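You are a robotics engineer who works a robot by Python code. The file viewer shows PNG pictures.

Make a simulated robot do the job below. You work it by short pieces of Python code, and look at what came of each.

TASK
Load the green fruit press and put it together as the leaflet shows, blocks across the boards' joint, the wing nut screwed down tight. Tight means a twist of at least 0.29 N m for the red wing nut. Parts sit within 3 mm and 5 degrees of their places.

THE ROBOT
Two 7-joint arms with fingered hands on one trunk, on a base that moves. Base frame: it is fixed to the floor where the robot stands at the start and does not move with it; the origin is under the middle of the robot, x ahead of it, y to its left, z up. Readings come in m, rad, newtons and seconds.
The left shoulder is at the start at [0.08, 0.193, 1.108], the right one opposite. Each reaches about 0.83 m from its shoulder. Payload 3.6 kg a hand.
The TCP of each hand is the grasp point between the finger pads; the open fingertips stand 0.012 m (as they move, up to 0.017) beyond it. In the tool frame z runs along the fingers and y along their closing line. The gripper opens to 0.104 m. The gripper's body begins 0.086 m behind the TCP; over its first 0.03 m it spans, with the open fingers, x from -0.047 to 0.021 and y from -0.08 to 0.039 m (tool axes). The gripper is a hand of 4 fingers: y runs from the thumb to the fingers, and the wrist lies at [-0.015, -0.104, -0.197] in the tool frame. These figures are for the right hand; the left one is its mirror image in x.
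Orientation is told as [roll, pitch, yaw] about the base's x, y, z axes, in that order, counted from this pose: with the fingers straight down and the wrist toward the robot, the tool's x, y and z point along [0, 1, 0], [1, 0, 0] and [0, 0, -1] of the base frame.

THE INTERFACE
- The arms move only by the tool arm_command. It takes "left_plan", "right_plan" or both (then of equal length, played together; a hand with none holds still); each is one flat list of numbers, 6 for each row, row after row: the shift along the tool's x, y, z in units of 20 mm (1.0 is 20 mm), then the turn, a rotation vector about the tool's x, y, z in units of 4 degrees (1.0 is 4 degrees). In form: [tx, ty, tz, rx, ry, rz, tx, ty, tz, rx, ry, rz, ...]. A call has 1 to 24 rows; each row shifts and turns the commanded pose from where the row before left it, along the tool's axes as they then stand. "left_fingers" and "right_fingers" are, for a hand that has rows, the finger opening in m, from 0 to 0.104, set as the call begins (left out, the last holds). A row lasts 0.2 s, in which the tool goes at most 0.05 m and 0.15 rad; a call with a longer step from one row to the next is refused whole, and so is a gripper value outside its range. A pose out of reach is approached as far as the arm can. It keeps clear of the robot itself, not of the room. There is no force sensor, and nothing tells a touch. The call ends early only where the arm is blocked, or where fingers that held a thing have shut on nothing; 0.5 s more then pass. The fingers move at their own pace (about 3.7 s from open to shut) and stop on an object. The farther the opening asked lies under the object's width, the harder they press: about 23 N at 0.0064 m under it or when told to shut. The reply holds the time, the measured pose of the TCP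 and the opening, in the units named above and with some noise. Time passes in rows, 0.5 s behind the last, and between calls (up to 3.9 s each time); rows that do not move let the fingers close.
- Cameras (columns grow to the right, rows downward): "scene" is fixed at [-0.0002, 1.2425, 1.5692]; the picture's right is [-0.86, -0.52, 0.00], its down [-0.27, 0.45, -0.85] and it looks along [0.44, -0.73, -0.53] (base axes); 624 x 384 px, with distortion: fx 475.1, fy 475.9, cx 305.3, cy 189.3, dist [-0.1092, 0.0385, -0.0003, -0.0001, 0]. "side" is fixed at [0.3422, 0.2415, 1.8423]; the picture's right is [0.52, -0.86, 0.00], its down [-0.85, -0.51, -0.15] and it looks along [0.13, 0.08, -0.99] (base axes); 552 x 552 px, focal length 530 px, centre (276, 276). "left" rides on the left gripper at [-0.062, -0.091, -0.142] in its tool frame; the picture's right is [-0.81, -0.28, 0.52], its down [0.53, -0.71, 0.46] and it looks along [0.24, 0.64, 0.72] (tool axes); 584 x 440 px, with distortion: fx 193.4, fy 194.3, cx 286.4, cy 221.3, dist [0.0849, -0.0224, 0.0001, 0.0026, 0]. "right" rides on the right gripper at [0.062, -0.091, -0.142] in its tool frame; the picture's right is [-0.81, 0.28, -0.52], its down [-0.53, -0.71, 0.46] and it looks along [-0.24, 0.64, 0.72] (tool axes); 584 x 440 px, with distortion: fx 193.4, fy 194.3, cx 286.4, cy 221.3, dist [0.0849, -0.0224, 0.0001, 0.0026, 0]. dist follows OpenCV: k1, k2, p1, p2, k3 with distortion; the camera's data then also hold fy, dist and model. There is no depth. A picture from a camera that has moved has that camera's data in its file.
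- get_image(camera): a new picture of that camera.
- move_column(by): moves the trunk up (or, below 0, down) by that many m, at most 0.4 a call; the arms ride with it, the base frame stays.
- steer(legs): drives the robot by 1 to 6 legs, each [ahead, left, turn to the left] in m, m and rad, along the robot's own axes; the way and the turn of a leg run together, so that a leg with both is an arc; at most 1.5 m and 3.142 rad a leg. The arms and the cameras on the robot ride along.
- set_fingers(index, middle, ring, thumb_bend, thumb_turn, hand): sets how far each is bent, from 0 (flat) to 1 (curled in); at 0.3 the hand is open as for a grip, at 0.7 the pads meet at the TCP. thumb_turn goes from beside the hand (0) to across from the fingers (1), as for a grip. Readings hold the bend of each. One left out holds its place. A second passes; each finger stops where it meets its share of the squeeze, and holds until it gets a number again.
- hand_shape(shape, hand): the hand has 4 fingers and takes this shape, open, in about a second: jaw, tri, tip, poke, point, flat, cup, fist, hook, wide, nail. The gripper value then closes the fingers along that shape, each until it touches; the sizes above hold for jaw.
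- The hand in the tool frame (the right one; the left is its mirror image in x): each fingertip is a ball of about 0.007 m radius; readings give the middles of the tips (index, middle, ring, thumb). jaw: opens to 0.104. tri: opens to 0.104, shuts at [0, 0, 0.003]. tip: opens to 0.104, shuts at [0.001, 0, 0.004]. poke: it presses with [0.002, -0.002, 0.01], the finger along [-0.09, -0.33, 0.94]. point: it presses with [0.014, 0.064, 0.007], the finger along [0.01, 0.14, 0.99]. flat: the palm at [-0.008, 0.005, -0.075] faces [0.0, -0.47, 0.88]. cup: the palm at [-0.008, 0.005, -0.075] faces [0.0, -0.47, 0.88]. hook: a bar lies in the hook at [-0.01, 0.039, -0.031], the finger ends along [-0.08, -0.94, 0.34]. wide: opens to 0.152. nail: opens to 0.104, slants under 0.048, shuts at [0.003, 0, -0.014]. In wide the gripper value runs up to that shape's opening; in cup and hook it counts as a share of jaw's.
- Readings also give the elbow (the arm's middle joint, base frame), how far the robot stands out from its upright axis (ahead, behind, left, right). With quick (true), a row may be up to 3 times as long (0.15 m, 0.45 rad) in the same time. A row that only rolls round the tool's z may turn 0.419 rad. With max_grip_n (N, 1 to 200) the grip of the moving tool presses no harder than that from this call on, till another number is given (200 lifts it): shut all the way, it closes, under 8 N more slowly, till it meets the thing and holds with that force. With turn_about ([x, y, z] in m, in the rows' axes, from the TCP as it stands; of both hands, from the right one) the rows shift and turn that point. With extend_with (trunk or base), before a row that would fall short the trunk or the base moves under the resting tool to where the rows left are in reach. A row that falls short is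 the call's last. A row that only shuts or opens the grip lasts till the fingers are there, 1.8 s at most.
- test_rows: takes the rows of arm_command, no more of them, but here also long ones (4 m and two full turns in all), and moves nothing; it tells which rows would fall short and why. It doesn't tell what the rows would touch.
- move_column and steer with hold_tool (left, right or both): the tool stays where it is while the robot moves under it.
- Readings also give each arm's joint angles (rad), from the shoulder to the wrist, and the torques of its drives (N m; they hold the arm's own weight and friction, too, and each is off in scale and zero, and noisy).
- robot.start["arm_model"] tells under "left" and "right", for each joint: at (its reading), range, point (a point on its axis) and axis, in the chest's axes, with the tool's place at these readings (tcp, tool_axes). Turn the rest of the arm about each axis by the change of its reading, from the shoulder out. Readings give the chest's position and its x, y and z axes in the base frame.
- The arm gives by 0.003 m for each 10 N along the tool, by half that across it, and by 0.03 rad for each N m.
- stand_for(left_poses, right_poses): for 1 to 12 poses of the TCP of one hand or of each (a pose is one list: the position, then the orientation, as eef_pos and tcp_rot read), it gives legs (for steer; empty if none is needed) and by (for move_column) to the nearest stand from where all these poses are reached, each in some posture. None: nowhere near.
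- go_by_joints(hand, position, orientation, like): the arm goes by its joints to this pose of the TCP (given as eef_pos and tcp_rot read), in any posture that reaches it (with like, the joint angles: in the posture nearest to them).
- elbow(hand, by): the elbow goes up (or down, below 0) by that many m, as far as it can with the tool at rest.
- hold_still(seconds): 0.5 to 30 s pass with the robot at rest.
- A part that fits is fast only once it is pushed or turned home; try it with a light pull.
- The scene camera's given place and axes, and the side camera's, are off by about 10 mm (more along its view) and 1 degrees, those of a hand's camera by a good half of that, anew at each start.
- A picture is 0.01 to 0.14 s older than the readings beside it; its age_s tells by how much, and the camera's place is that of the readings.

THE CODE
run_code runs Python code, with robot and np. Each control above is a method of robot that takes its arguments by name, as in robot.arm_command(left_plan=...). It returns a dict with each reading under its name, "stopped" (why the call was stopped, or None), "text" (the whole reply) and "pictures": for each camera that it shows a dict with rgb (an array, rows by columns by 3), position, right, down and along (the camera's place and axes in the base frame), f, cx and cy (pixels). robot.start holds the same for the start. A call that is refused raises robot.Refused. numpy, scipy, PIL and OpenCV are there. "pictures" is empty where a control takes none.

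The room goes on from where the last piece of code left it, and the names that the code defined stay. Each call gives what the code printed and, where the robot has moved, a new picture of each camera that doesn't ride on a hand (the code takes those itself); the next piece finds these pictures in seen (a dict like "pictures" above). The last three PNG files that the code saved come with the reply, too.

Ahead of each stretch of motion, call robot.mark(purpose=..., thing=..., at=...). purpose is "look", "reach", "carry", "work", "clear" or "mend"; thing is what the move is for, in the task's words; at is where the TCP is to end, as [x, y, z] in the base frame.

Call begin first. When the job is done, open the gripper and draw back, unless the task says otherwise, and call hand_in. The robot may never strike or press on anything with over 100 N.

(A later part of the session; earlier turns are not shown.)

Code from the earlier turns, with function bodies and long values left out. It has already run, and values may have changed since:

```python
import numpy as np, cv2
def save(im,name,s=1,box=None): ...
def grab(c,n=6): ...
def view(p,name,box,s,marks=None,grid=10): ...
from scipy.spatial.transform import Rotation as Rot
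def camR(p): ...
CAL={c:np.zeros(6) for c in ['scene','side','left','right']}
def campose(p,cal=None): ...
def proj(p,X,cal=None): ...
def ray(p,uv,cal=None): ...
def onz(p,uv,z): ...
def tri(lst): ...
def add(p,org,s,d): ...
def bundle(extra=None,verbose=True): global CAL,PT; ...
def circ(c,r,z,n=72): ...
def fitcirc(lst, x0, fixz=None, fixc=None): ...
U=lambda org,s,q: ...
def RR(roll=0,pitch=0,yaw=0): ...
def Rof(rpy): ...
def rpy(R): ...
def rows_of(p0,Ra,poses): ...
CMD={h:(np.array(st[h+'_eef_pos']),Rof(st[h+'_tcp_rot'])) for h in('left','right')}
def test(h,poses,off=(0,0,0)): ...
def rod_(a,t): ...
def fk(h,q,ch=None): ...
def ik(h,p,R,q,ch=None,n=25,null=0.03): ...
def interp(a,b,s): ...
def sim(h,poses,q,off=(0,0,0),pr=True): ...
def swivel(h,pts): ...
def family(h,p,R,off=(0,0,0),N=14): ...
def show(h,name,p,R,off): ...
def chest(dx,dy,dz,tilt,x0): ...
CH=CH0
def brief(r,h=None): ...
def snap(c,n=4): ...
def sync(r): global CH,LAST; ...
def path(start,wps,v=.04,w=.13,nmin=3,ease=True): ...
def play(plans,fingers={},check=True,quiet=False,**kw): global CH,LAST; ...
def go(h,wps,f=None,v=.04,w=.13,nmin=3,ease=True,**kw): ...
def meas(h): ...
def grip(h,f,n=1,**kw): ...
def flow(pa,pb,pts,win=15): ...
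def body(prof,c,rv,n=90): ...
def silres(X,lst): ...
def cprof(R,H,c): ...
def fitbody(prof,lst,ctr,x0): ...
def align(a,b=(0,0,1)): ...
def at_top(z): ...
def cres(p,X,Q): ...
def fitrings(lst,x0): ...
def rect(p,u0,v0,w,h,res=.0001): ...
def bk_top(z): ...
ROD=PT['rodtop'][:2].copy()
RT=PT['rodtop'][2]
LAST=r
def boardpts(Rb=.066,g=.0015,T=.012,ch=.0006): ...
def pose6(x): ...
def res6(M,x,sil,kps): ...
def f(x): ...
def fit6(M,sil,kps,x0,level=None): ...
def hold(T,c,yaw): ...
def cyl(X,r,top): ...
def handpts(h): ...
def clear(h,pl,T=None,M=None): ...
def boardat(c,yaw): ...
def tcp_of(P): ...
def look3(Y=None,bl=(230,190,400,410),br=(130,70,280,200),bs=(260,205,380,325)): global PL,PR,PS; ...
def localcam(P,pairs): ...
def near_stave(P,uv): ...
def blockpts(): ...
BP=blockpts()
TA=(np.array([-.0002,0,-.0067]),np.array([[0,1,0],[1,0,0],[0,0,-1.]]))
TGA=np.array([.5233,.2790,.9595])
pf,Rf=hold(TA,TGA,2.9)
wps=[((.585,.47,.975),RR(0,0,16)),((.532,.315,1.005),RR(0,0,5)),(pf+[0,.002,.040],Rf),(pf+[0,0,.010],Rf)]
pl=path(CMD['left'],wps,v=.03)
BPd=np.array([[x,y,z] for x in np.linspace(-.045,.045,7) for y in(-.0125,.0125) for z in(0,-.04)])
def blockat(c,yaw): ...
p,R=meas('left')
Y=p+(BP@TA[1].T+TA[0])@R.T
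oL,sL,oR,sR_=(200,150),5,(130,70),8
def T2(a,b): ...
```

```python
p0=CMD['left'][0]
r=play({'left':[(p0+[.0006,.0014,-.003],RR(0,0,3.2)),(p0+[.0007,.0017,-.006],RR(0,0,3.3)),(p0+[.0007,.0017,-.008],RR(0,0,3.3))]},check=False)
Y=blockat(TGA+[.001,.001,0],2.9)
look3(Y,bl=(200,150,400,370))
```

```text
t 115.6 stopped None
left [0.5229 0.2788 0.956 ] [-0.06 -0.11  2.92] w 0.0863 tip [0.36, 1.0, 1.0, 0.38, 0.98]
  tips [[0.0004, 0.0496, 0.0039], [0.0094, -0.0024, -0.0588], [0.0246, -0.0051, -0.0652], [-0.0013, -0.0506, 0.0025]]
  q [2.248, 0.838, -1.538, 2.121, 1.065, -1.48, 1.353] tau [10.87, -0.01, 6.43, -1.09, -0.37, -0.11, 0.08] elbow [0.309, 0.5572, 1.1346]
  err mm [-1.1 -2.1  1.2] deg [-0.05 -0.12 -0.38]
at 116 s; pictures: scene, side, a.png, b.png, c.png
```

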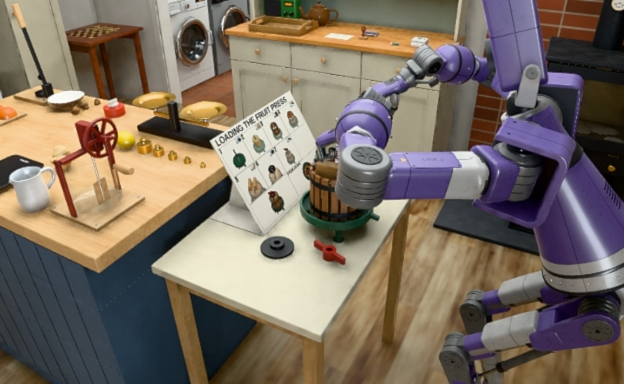

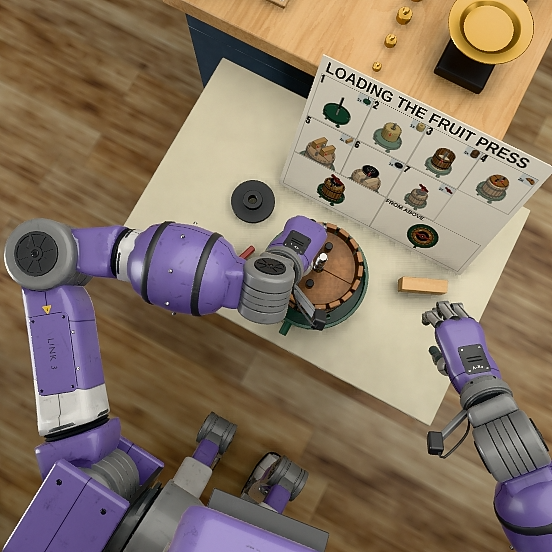

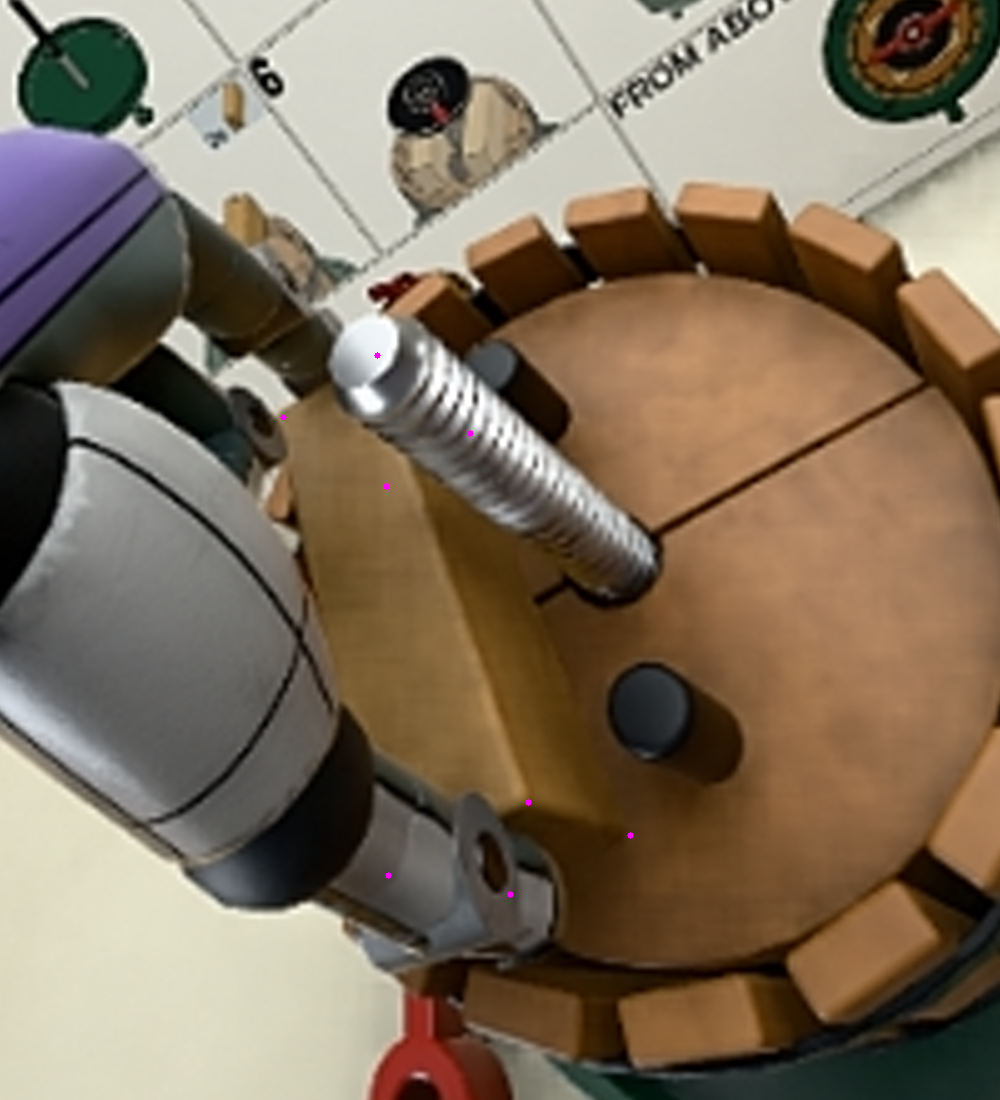

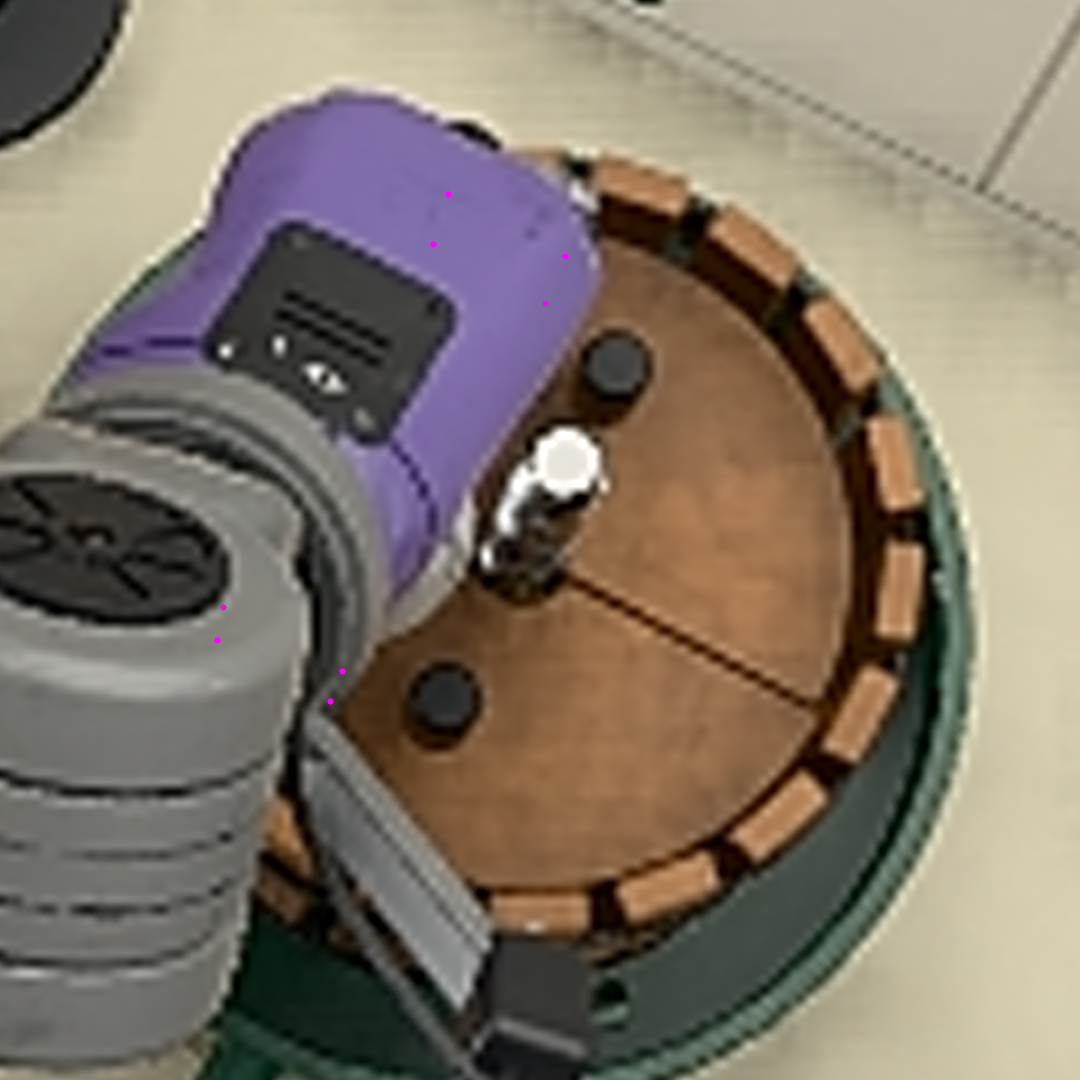

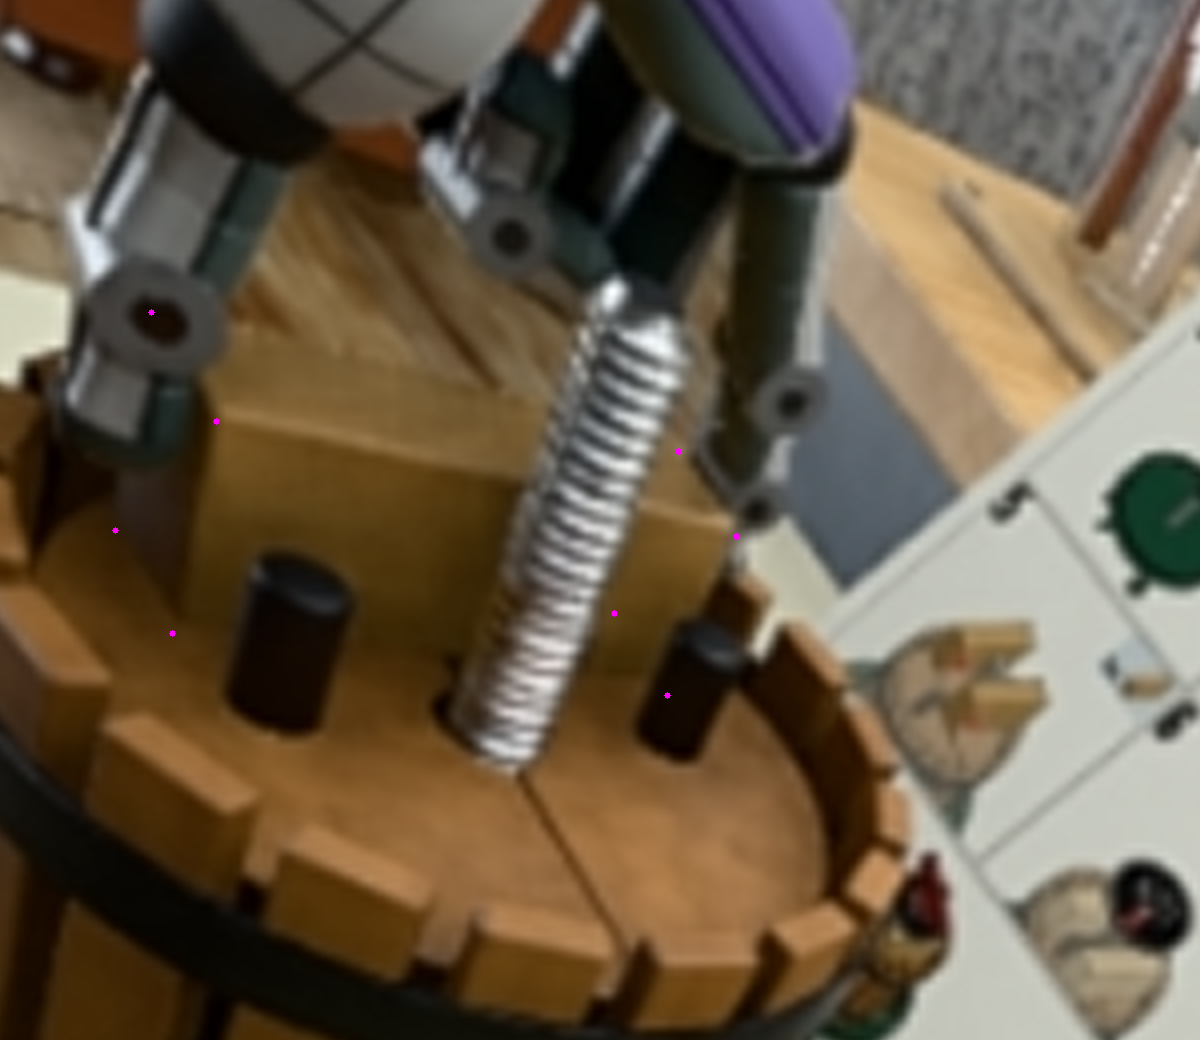

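```python
PLT=np.array([.6029,.4375]); BC=np.array([.6285,.0503,.797]); BYW=-63.5
p0=CMD['left'][0]
plL=path(CMD['left'],[(p0+[0,.001,.035],CMD['left'][1]),((.54,.33,1.0),RR(0,0,-3)),((.592,.425,.93),RR(0,0,-17)),((*PLT,.825),RR(0,0,-20))],v=.035)
plR=path(CMD['right'],[((.60,.048,.91),RR(0,-2,-45)),((BC[0],BC[1],.828),RR(0,0,BYW))],v=.035,w=.14)
print(len(plL),len(plR))
clear('left',plL)
print(test('left',plL)['text']); print(test('right',plR+[((BC[0],BC[1],.79),RR(0,0,BYW)),((.6,.08,.95),RR(0,0,-45)),((.54,.18,1.005),RR(0,0,-5)),((.5263,.219,.955),RR(0,0,3))])['text'])
sim('right',plR[::3]+[((BC[0],BC[1],.79),RR(0,0,BYW)),((.6,.08,.95),RR(0,0,-45)),((.54,.18,1.005),RR(0,0,-5)),((.5263,.219,.955),RR(0,0,3))],np.array(LAST['right_joint angles']))
print(robot.start['arm_model']['right'])
```

```text
12 15
[0.524 0.281 0.967] yaw    3 hand: rod 0.025 basket 0.016
[0.524 0.284 0.992] yaw    3 hand: rod 0.040 basket 0.040
[0.534 0.313 0.999] yaw   -1 hand: rod 0.061 basket 0.048
[0.545 0.342 0.999] yaw   -5 hand: rod 0.086 basket 0.053
[0.559 0.369 0.988] yaw   -8 hand: rod 0.109 basket 0.060
[0.572 0.393 0.972] yaw  -12 hand: rod 0.126 basket 0.073
[0.584 0.413 0.952] yaw  -15 hand: rod 0.128 basket 0.092
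[0.593 0.426 0.925] yaw  -17 hand: rod 0.128 basket 0.106
[0.598 0.432 0.894] yaw  -19 hand: rod 0.127 basket 0.099
[0.602 0.436 0.863] yaw  -20 hand: rod 0.129 basket 0.080
[0.603 0.437 0.838] yaw  -20 hand: rod 0.131 basket 0.069
[0.603 0.438 0.825] yaw  -20 hand: rod 0.131 basket 0.065
every row is in reach
left fingertips at the last pose, as now bent (base frame): [[0.649, 0.419, 0.821], [0.603, 0.445, 0.884], [0.606, 0.461, 0.891], [0.555, 0.452, 0.822]]
right hand would fall short: row 18, 19 (row 18: the arm would meet the other arm; short by 0.012 m and 0.07 rad; the last pose is in reach with the trunk moved by -0.1 m; with extend_with the robot looks for a place from which the rows are in reach)
right fingertips at the last pose, as now bent (base frame): [[0.548, 0.227, 0.951], [0.549, 0.21, 0.951], [0.55, 0.194, 0.955], [0.501, 0.218, 0.952]]
1 [ 2.11  1.06 -1.3   2.16 -1.85  1.03 -2.59] err 0.000 marg 0.33 elbow [ 0.26 -0.3   1.11]
2 [ 2.16  0.91 -1.37  2.17 -2.11  1.32 -2.1 ] err 0.000 marg 0.33 elbow [ 0.29 -0.27  1.12]
3 [ 2.26  0.72 -1.55  2.04 -2.19  1.55 -1.67] err 0.000 marg 0.35 elbow [ 0.33 -0.22  1.14]
4 [ 2.37  0.5  -1.8   1.79 -2.08  1.61 -1.28] err 0.000 marg 0.39 elbow [ 0.36 -0.17  1.16]
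5 [ 2.3   0.27 -1.95  1.41 -1.93  1.6  -1.01] err 0.000 marg 0.40 elbow [ 0.39 -0.1   1.14]
6 [ 2.13  0.17 -1.98  1.17 -1.96  1.54 -0.95] err 0.000 marg 0.42 elbow [ 0.39 -0.07  1.09]
7 [ 2.47  0.29 -1.9   1.52 -1.83  1.62 -1.16] err 0.000 marg 0.39 elbow [ 0.37 -0.1   1.2 ]
8 [ 2.5   0.31 -1.68  1.77 -1.88  1.49 -1.58] err 0.000 marg 0.41 elbow [ 0.37 -0.11  1.21]
9 [ 2.38  0.24 -1.68  1.79 -2.    1.43 -1.59] err 0.000 marg 0.49 elbow [ 0.38 -0.09  1.17]
{'at': [2.44678, 0.31049, -1.15262, 2.2787, -1.61984, 2.00992, -1.25053], 'range': [[-1.15192, 2.96706], [-0.40143, 2.56563], [-2.56563, 2.56563], [0.03491, 2.51327], [-2.86234, 2.86234], [-2.00713, 2.00713], [-3.00197, 3.00197]], 'point': [[0.02, -0.1246, 0.0], [0.02, -0.1926, 0.0], [0.0771, -0.2212, 0.0685], [0.2063, -0.2626, 0.242], [0.1714, -0.1736, 0.2566], [0.074, -0.0052, 0.2341], [0.1254, -0.0053, 0.2145]], 'axis': [[0.0, -1.0, 0.0], [0.7682, 0.0, -0.6403], [0.6096, -0.3056, 0.7314], [-0.7814, -0.3867, 0.4897], [-0.4976, 0.8597, -0.1151], [-0.3378, -0.3143, -0.8872], [0.9347, -0.0012, -0.3555]], 'slides': [False, False, False, False, False, False, False], 'tcp': [0.2674, 0.0095, 0.1228], 'tool_axes': [[0.0013, 1.0, 0.0], [0.8464, -0.0011, 0.5325], [0.5325, -0.0006, -0.8464]]}
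at 116 s; pictures: scene, side
```

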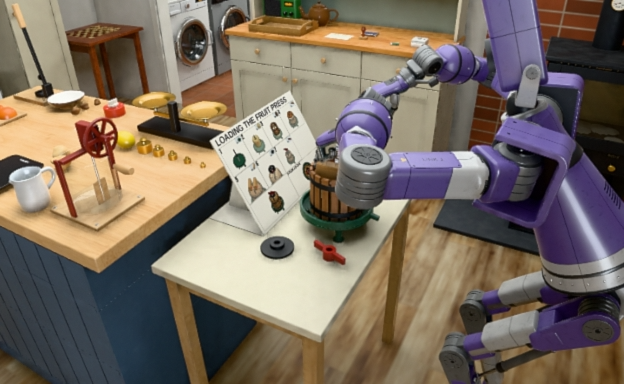

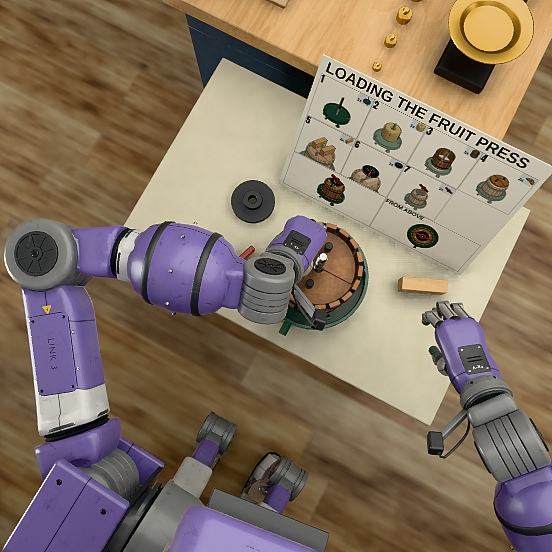

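```python
def cylpts(c,a,r,l0,l1,n=24,m=2):
    a=a/np.linalg.norm(a); u=np.cross(a,[0.1,0.2,1]); u/=np.linalg.norm(u); v=np.cross(a,u)
    return np.array([c+a*l+r*(np.cos(t)*u+np.sin(t)*v) for l in np.linspace(l0,l1,m) for t in np.linspace(0,2*np.pi,n,endpoint=False)])
def wristpts(h,q,m=2):
    p,R,J,Ax=fk(h,q,CH); J=np.array(J); Ax=np.array(Ax)
    return np.r_[cylpts(J[5],Ax[5],.034,-.042,.042,m=m),cylpts(J[6],Ax[6],.034,-.02,.015,m=m)]
W=wristpts('left',np.array(LAST['left_joint angles'])); W2=wristpts('right',np.array(LAST['right_joint angles']))
Cc=snap('scene')
view(PR,'a.png',(60,0,280,200),5,marks=proj(PR,W))
view(PS,'b.png',(180,190,552,520),3,marks=proj(PS,np.r_[W,W2]))
view(PL,'c.png',(0,0,584,440),2,marks=proj(PL,W2))
```

```text
at 116 s; pictures: a.png, b.png, c.png
```

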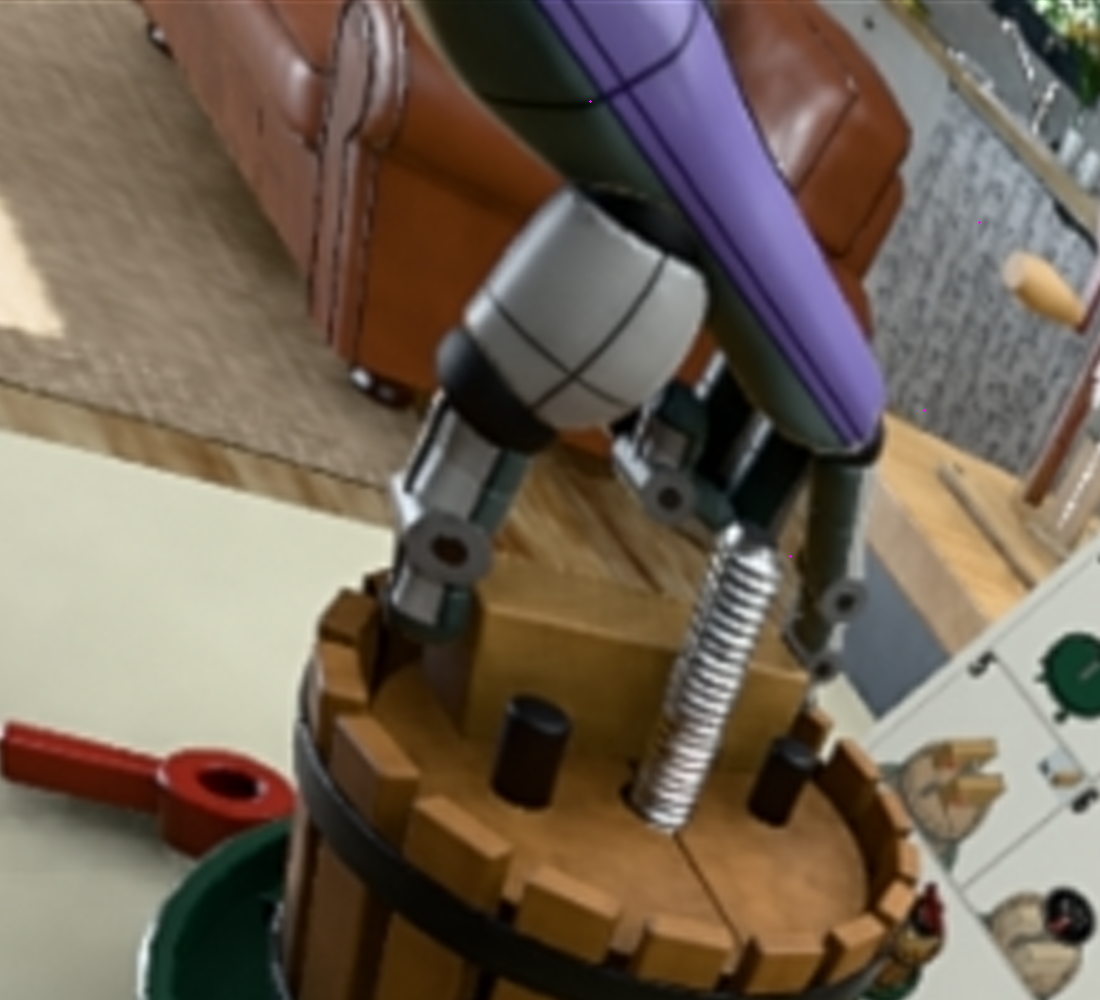

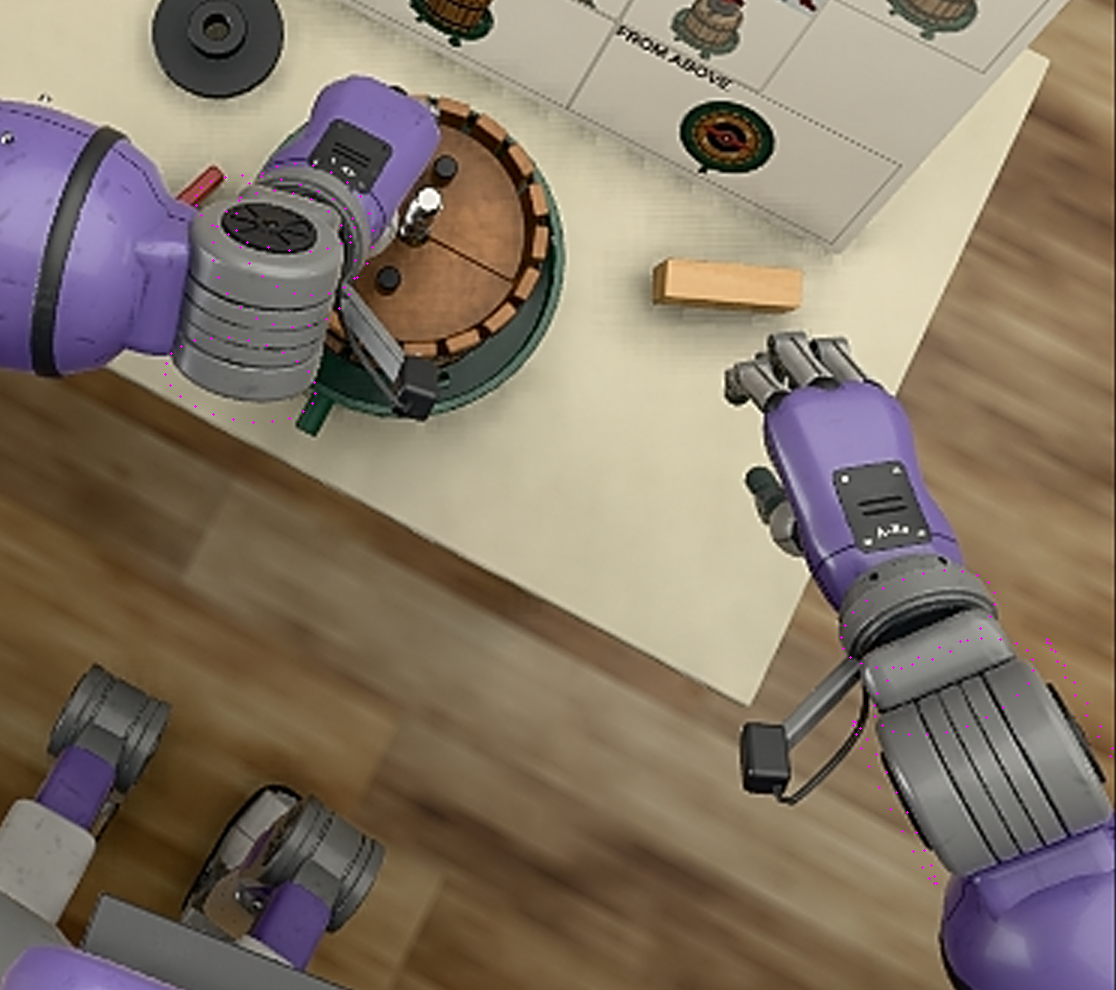

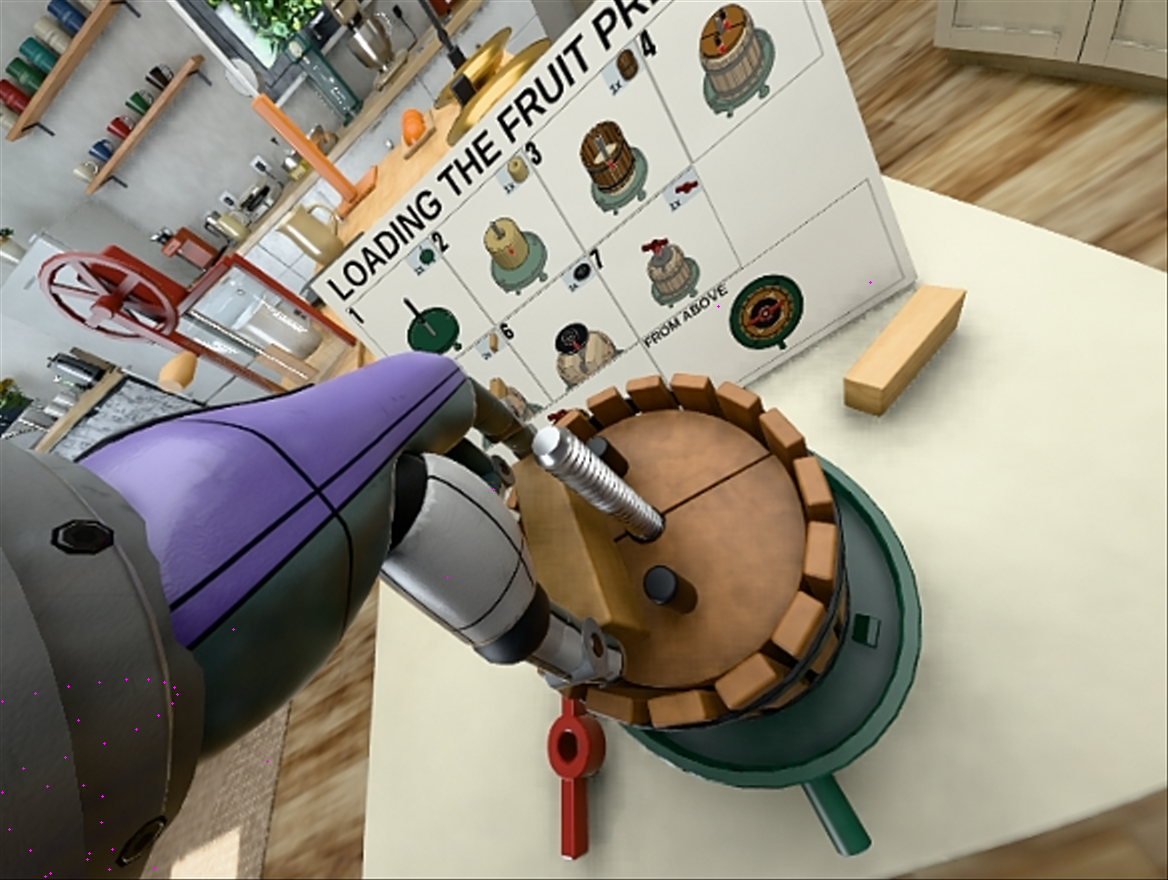

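```python
def armpts(h,q):
    p,R,J,Ax=fk(h,q,CH); J=np.array(J); Ax=np.array(Ax); f=J[3]-J[5]
    f=Ax[4]*np.sign(Ax[4]@f)
    return np.r_[wristpts(h,q,4),cylpts(J[5],f,.035,.03,.04),cylpts(J[5],f,.056,.055,.2,m=8)]
def armclear(h,poses,q=None):
    q=np.array(LAST[h+'_joint angles']) if q is None else q
    for b in poses:
        q=sim(h,[b],q,pr=False); X=armpts(h,q); print(np.round(b[0],3),'arm: basket %.3f rod %.3f'%(cyl(X,.079,.941).min(),cyl(X,.008,RT).min()),q.round(2))
    return q
armclear('right',plR[1::2]+[plR[-1],((BC[0],BC[1],.79),RR(0,0,BYW))])
armclear('left',plL[1::2]+[((*PLT,.783),RR(0,0,-20))])
clear('right',[(np.array((BC[0],BC[1],.79)),RR(0,0,BYW))])
```

```text
[0.517 0.04  0.999] arm: basket 0.255 rod 0.274 [ 2.11  1.02 -1.3   2.18 -1.95  1.11 -2.44]
[0.531 0.041 0.992] arm: basket 0.230 rod 0.245 [ 2.15  0.91 -1.36  2.17 -2.12  1.32 -2.1 ]
[0.547 0.043 0.978] arm: basket 0.200 rod 0.212 [ 2.23  0.78 -1.48  2.1  -2.19  1.48 -1.8 ]
[0.565 0.045 0.959] arm: basket 0.167 rod 0.177 [ 2.33  0.64 -1.67  1.97 -2.16  1.57 -1.51]
[0.584 0.047 0.933] arm: basket 0.132 rod 0.146 [ 2.39  0.49 -1.83  1.79 -2.06  1.59 -1.27]
[0.605 0.048 0.9  ] arm: basket 0.097 rod 0.100 [ 2.37  0.34 -1.93  1.55 -1.94  1.6  -1.08]
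[0.624 0.05  0.841] arm: basket 0.052 rod 0.063 [ 2.25  0.22 -1.98  1.29 -1.91  1.58 -0.97]
[0.628 0.05  0.828] arm: basket 0.040 rod 0.061 [ 2.21  0.19 -1.98  1.22 -1.9   1.58 -0.96]
[0.628 0.05  0.79 ] arm: basket 0.008 rod 0.061 [ 2.13  0.17 -1.98  1.17 -1.97  1.54 -0.95]
[0.524 0.284 0.992] arm: basket 0.169 rod 0.129 [ 2.34  0.84 -1.52  2.09  1.17 -1.51  1.31]
[0.545 0.342 0.999] arm: basket 0.181 rod 0.149 [ 2.29  1.   -1.45  2.    1.23 -1.37  0.94]
[0.572 0.393 0.972] arm: basket 0.172 rod 0.165 [ 2.16  1.09 -1.39  1.86  1.28 -1.22  0.6 ]
[0.593 0.426 0.925] arm: basket 0.153 rod 0.177 [ 2.03  1.11 -1.37  1.72  1.33 -1.06  0.35]
[0.602 0.436 0.863] arm: basket 0.125 rod 0.181 [ 1.89  1.09 -1.38  1.64  1.31 -0.92  0.25]
[0.603 0.438 0.825] arm: basket 0.114 rod 0.177 [ 1.81  1.07 -1.38  1.6   1.27 -0.84  0.23]
[0.603 0.438 0.783] arm: basket 0.111 rod 0.177 [ 1.72  1.04 -1.39  1.55  1.23 -0.76  0.23]
[0.628 0.05  0.79 ] yaw  -64 hand: rod 0.068 basket 0.018
at 116 s; pictures: none, as the robot has not moved
```

```python
q0=np.array([2.13,0.17,-1.98,1.17,-1.97,1.54,-0.95])
for ro,pi in [(0,0),(0,3),(6,3),(-6,3),(10,3),(-10,3),(0,5)]:
    print(ro,pi,end=' '); armclear('right',[((BC[0],BC[1],.79),RR(ro,pi,BYW))],q0)
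```

```text
0 0 [0.628 0.05  0.79 ] arm: basket 0.008 rod 0.061 [ 2.12  0.18 -1.96  1.17 -1.98  1.55 -0.95]
0 3 [0.628 0.05  0.79 ] arm: basket 0.019 rod 0.070 [ 2.12  0.2  -1.94  1.17 -1.95  1.53 -0.98]
6 3 [0.628 0.05  0.79 ] arm: basket 0.020 rod 0.078 [ 2.12  0.26 -1.94  1.3  -2.03  1.49 -0.85]
-6 3 [0.628 0.05  0.79 ] arm: basket 0.020 rod 0.069 [ 2.1   0.12 -1.95  1.02 -1.89  1.58 -1.12]
10 3 [0.628 0.05  0.79 ] arm: basket 0.023 rod 0.086 [ 2.12  0.3  -1.94  1.37 -2.08  1.46 -0.77]
-10 3 [0.628 0.05  0.79 ] arm: basket 0.024 rod 0.071 [ 2.09  0.07 -1.95  0.9  -1.86  1.61 -1.22]
0 5 [0.628 0.05  0.79 ] arm: basket 0.027 rod 0.077 [ 2.11  0.21 -1.93  1.17 -1.94  1.52 -1.  ]
at 116 s; pictures: none, as the robot has not moved
```

```python
robot.mark(purpose='clear',thing='first block',at=[.6029,.4375,.825])
r=grip('left',.100)
RB=RR(0,3,BYW)
plR=path(CMD['right'],[((.60,.048,.91),RR(0,0,-45)),((BC[0],BC[1],.828),RB)],v=.035,w=.14)
robot.mark(purpose='reach',thing='second block',at=[.6285,.0503,.79])
r=robot.hand_shape(shape='tip',hand='right'); LAST=r
p0=CMD['left'][0]
plL=path(CMD['left'],[(p0+[0,.0005,.035],CMD['left'][1]),((.54,.33,1.0),RR(0,0,-3)),((.592,.425,.93),RR(0,0,-17)),((*PLT,.825),RR(0,0,-20))],v=.028)
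print(len(plL),len(plR))
r=play({'left':plL,'right':plR},{'right':.104})
R41=snap('right'); S41=snap('side'); P41=snap('left')
Y=blockat(BC,BYW)
view(R41,'a.png',(220,150,380,350),5,marks=proj(R41,Y))
view(S41,'b.png',(260,205,380,325),9,marks=proj(S41,np.r_[blockat(TGA+[0,0,.001],2.9)[:4],[[*ROD,RT]]]))
view(P41,'c.png',(200,180,400,360),5,marks=proj(P41,np.r_[circ(PLT,.0455,.768,16),circ(PLT,.0195,.782,12)]))
```

```text
t 117.2 stopped None
left [0.5245 0.2792 0.9533] [-0.06  0.    2.92] w 0.0923 tip [0.32, 0.93, 0.95, 0.33, 0.98]
  tips [[-0.0013, 0.057, 0.0027], [0.0088, -0.0039, -0.0466], [0.0254, -0.0066, -0.056], [0.0002, -0.0581, 0.0021]]
  q [2.246, 0.838, -1.539, 2.121, 1.065, -1.478, 1.353] tau [12.72, -0.24, 6.99, -0.87, -0.56, -0.09, 0.24] elbow [0.309, 0.5572, 1.1346]
  err mm [ 0.5 -1.7 -1.5] deg [-0.06 -0.   -0.38]
14 15
t 121.9 stopped None
left [0.6034 0.4361 0.8253] [ -0.17   0.06 -20.  ] w 0.0952 tip [0.32, 0.93, 0.95, 0.31, 0.98]
  tips [[-0.0013, 0.057, 0.0027], [0.0088, -0.0039, -0.0466], [0.0251, -0.007, -0.0559], [0.0002, -0.0581, 0.0021]]
  q [1.941, 1.073, -1.58, 1.593, 1.321, -0.764, 0.258] tau [12.03, 1.85, 7.77, -0.02, 0.06, 0.37, 0.23] elbow [0.2514, 0.6083, 1.0738]
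  err mm [ 0.5 -1.4  0.3] deg [-0.14  0.11  0.  ]
t 121.9 stopped None
right [0.6251 0.0506 0.8305] [ -0.06   3.04 -63.37] w 0.0973 tip [0.31, 0.93, 0.95, 0.33, 0.97]
  tips [[-0.0006, 0.0585, 0.002], [-0.0084, -0.0034, -0.0471], [-0.0247, -0.0072, -0.0548], [-0.0001, -0.0593, 0.0019]]
  q [1.998, 0.265, -1.606, 1.237, -2.189, 1.754, -1.079] tau [18.25, -0.35, 6.09, 0.96, -0.65, 0.1, 0.04] elbow [0.3877, -0.0943, 1.0658]
  err mm [-3.4  0.3  2.5] deg [0.01 0.07 0.13]
at 123 s; pictures: scene, side, a.png, b.png, c.png
```

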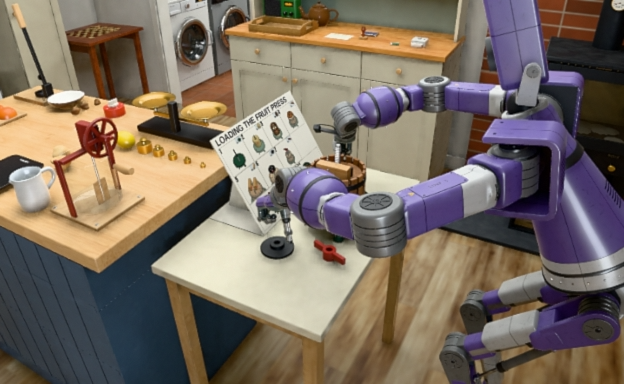

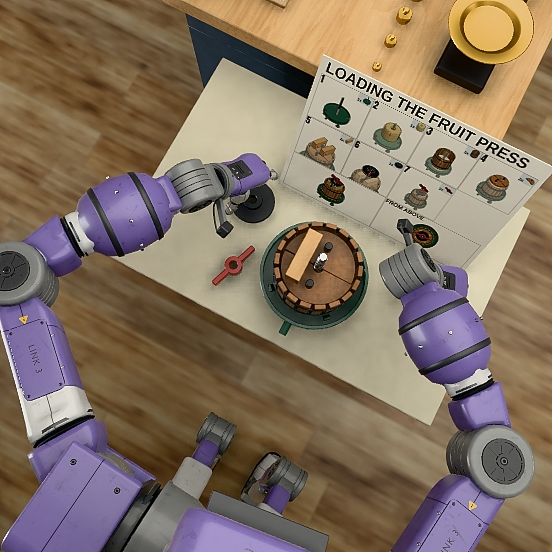

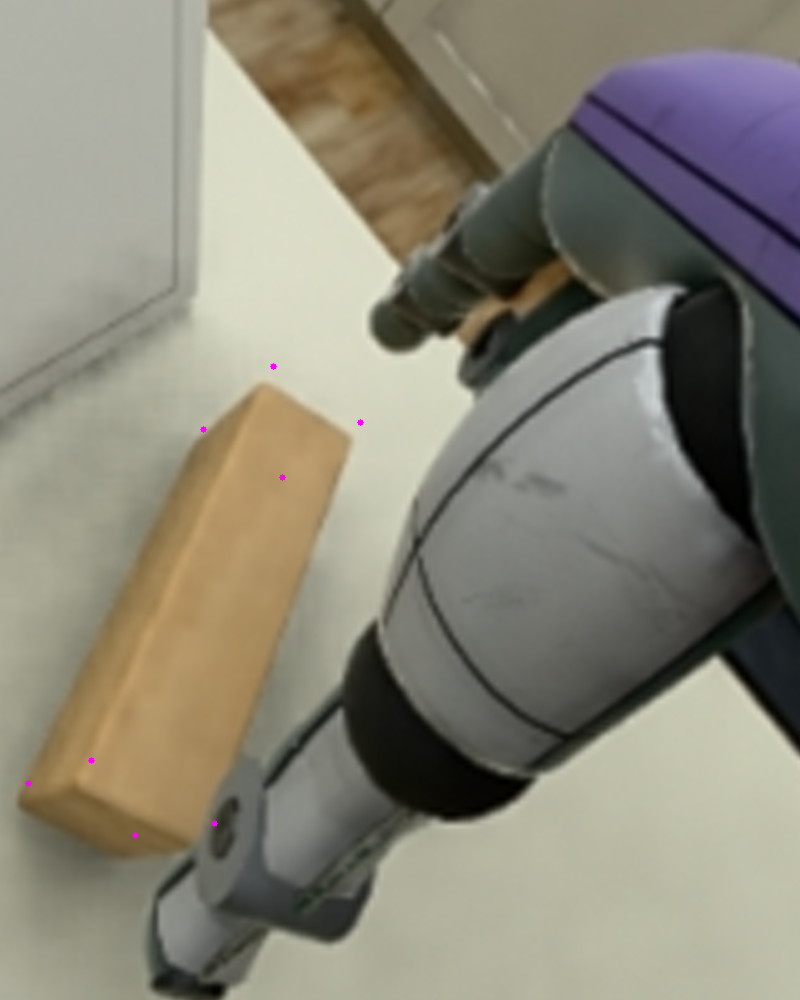

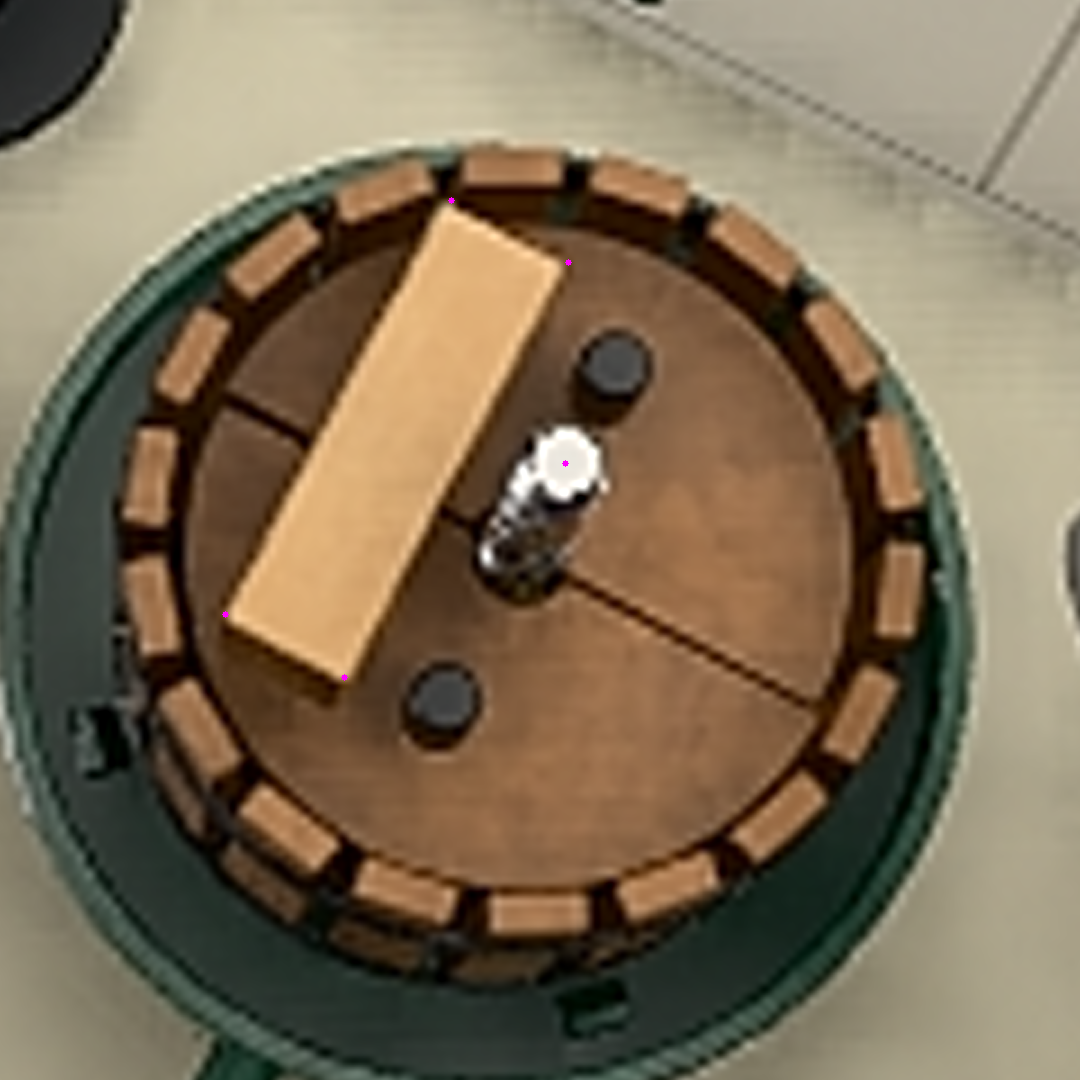

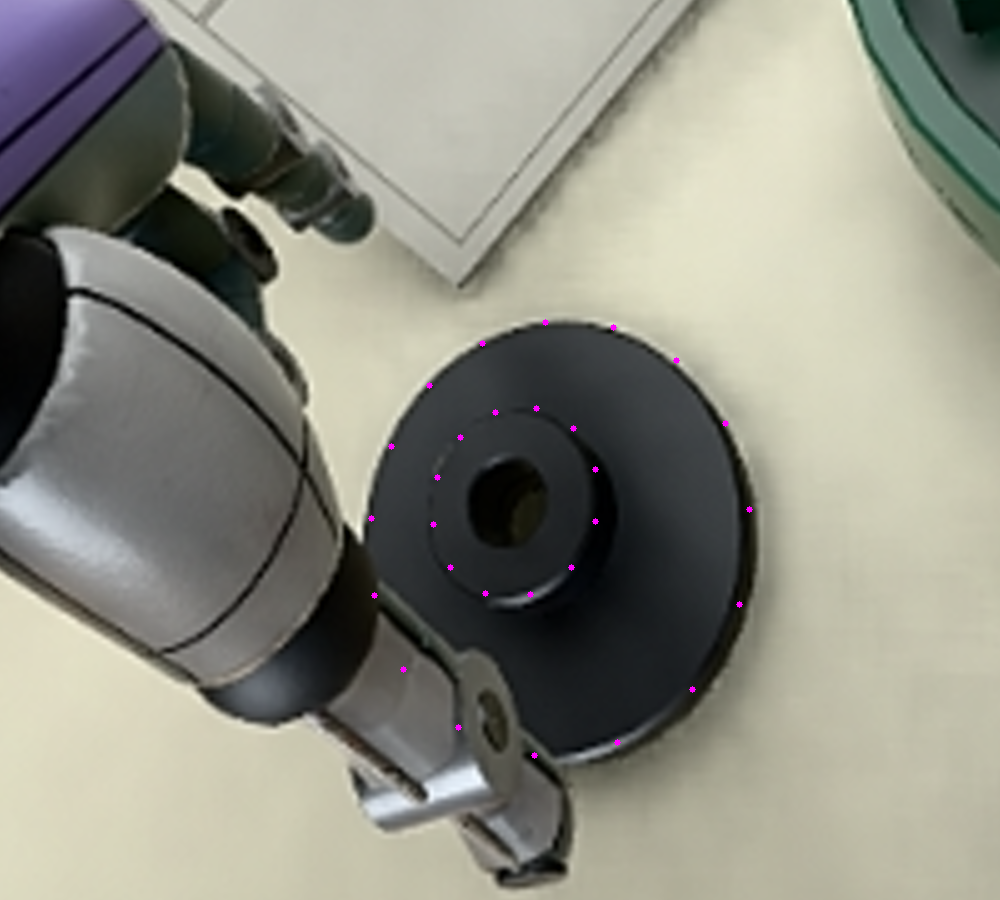

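```python
o=(220,150)
Bq=np.array([onz(R41,U(o,5,q),.7975) for q in [(266,380),(354,437),(200,846),(76,779)]]); print(Bq,Bq.mean(0),onz(R41,U(o,5,(15,802)),.758))
d=(Bq[0]+Bq[1]-Bq[2]-Bq[3])/2; print(np.linalg.norm(d),np.degrees(np.arctan2(d[1],d[0])))
print(tcp_of(R41),meas('right')[0],CMD['right'][0])
p,R=meas('right'); tp=p+np.array(LAST['right_fingertips'])@R.T
print((proj(R41,tp)-o)*5, (proj(R41,tp-p+np.array(tcp_of(R41)[0] if isinstance(tcp_of(R41),tuple) else tcp_of(R41)))-o)*5)
print(LAST['chest position'])
armclear('right',[((BC[0]-.002,BC[1]+.003,.79),RB)])
```

```text
[[0.6578 0.0199 0.7975]
 [0.6356 0.009  0.7975]
 [0.5964 0.0894 0.7975]
 [0.6189 0.0999 0.7975]] [0.6272 0.0546 0.7975] [0.6185 0.1002 0.758 ]
0.08916023796258657 -64.05407628150296
(array([0.6261, 0.0504, 0.8296]), array([[ 0.8925,  0.4505, -0.023 ],
       [ 0.4511, -0.891 ,  0.052 ],
       [ 0.0029, -0.0567, -0.9984]])) [0.6251 0.0506 0.8305] [0.6285 0.0503 0.828 ]
[[409.8993 311.321 ]
 [554.9426 471.4017]
 [683.236  534.3375]
 [215.3648 902.3842]] [[405.3784 309.2946]
 [547.0001 467.2518]
 [674.0449 529.5668]
 [209.4084 895.2494]]
[0.0642, 0.1529, 1.1191]
[0.626 0.053 0.79 ] arm: basket 0.016 rod 0.067 [ 2.09  0.2  -1.91  1.18 -1.99  1.55 -0.98]
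at 123 s; pictures: none, as the robot has not moved
```

```python
def tipmarks(P,h):
    p,R=tcp_of(P); tp=p+np.array(LAST[h+'_fingertips'])@R.T; return proj(P,tp[[0,3]])
view(P41,'a.png',(220,190,360,380),6,marks=tipmarks(P41,'left'))
view(R41,'b.png',(220,190,360,380),6,marks=tipmarks(R41,'right'))
B2=blockat([.6272,.0546,.7975],-64)
uv=proj(PS,np.r_[B2[:4]]); c=uv.mean(0).round(); view(PS,'c.png',(c[0]-40,c[1]-30,c[0]+40,c[1]+30),12,marks=uv)
print(CAL)
```

```text
{'scene': array([ 0.0029,  0.0022, -0.0055,  0.0039, -0.0209,  0.0101]), 'side': array([ 0.0024,  0.0018,  0.0063,  0.0002,  0.0121, -0.006 ]), 'left': array([ 0.0028, -0.0079,  0.0005,  0.0034,  0.0062,  0.0005]), 'right': array([ 0.0006,  0.003 ,  0.0041,  0.0015, -0.0024,  0.0019])}
at 123 s; pictures: a.png, b.png, c.png
```

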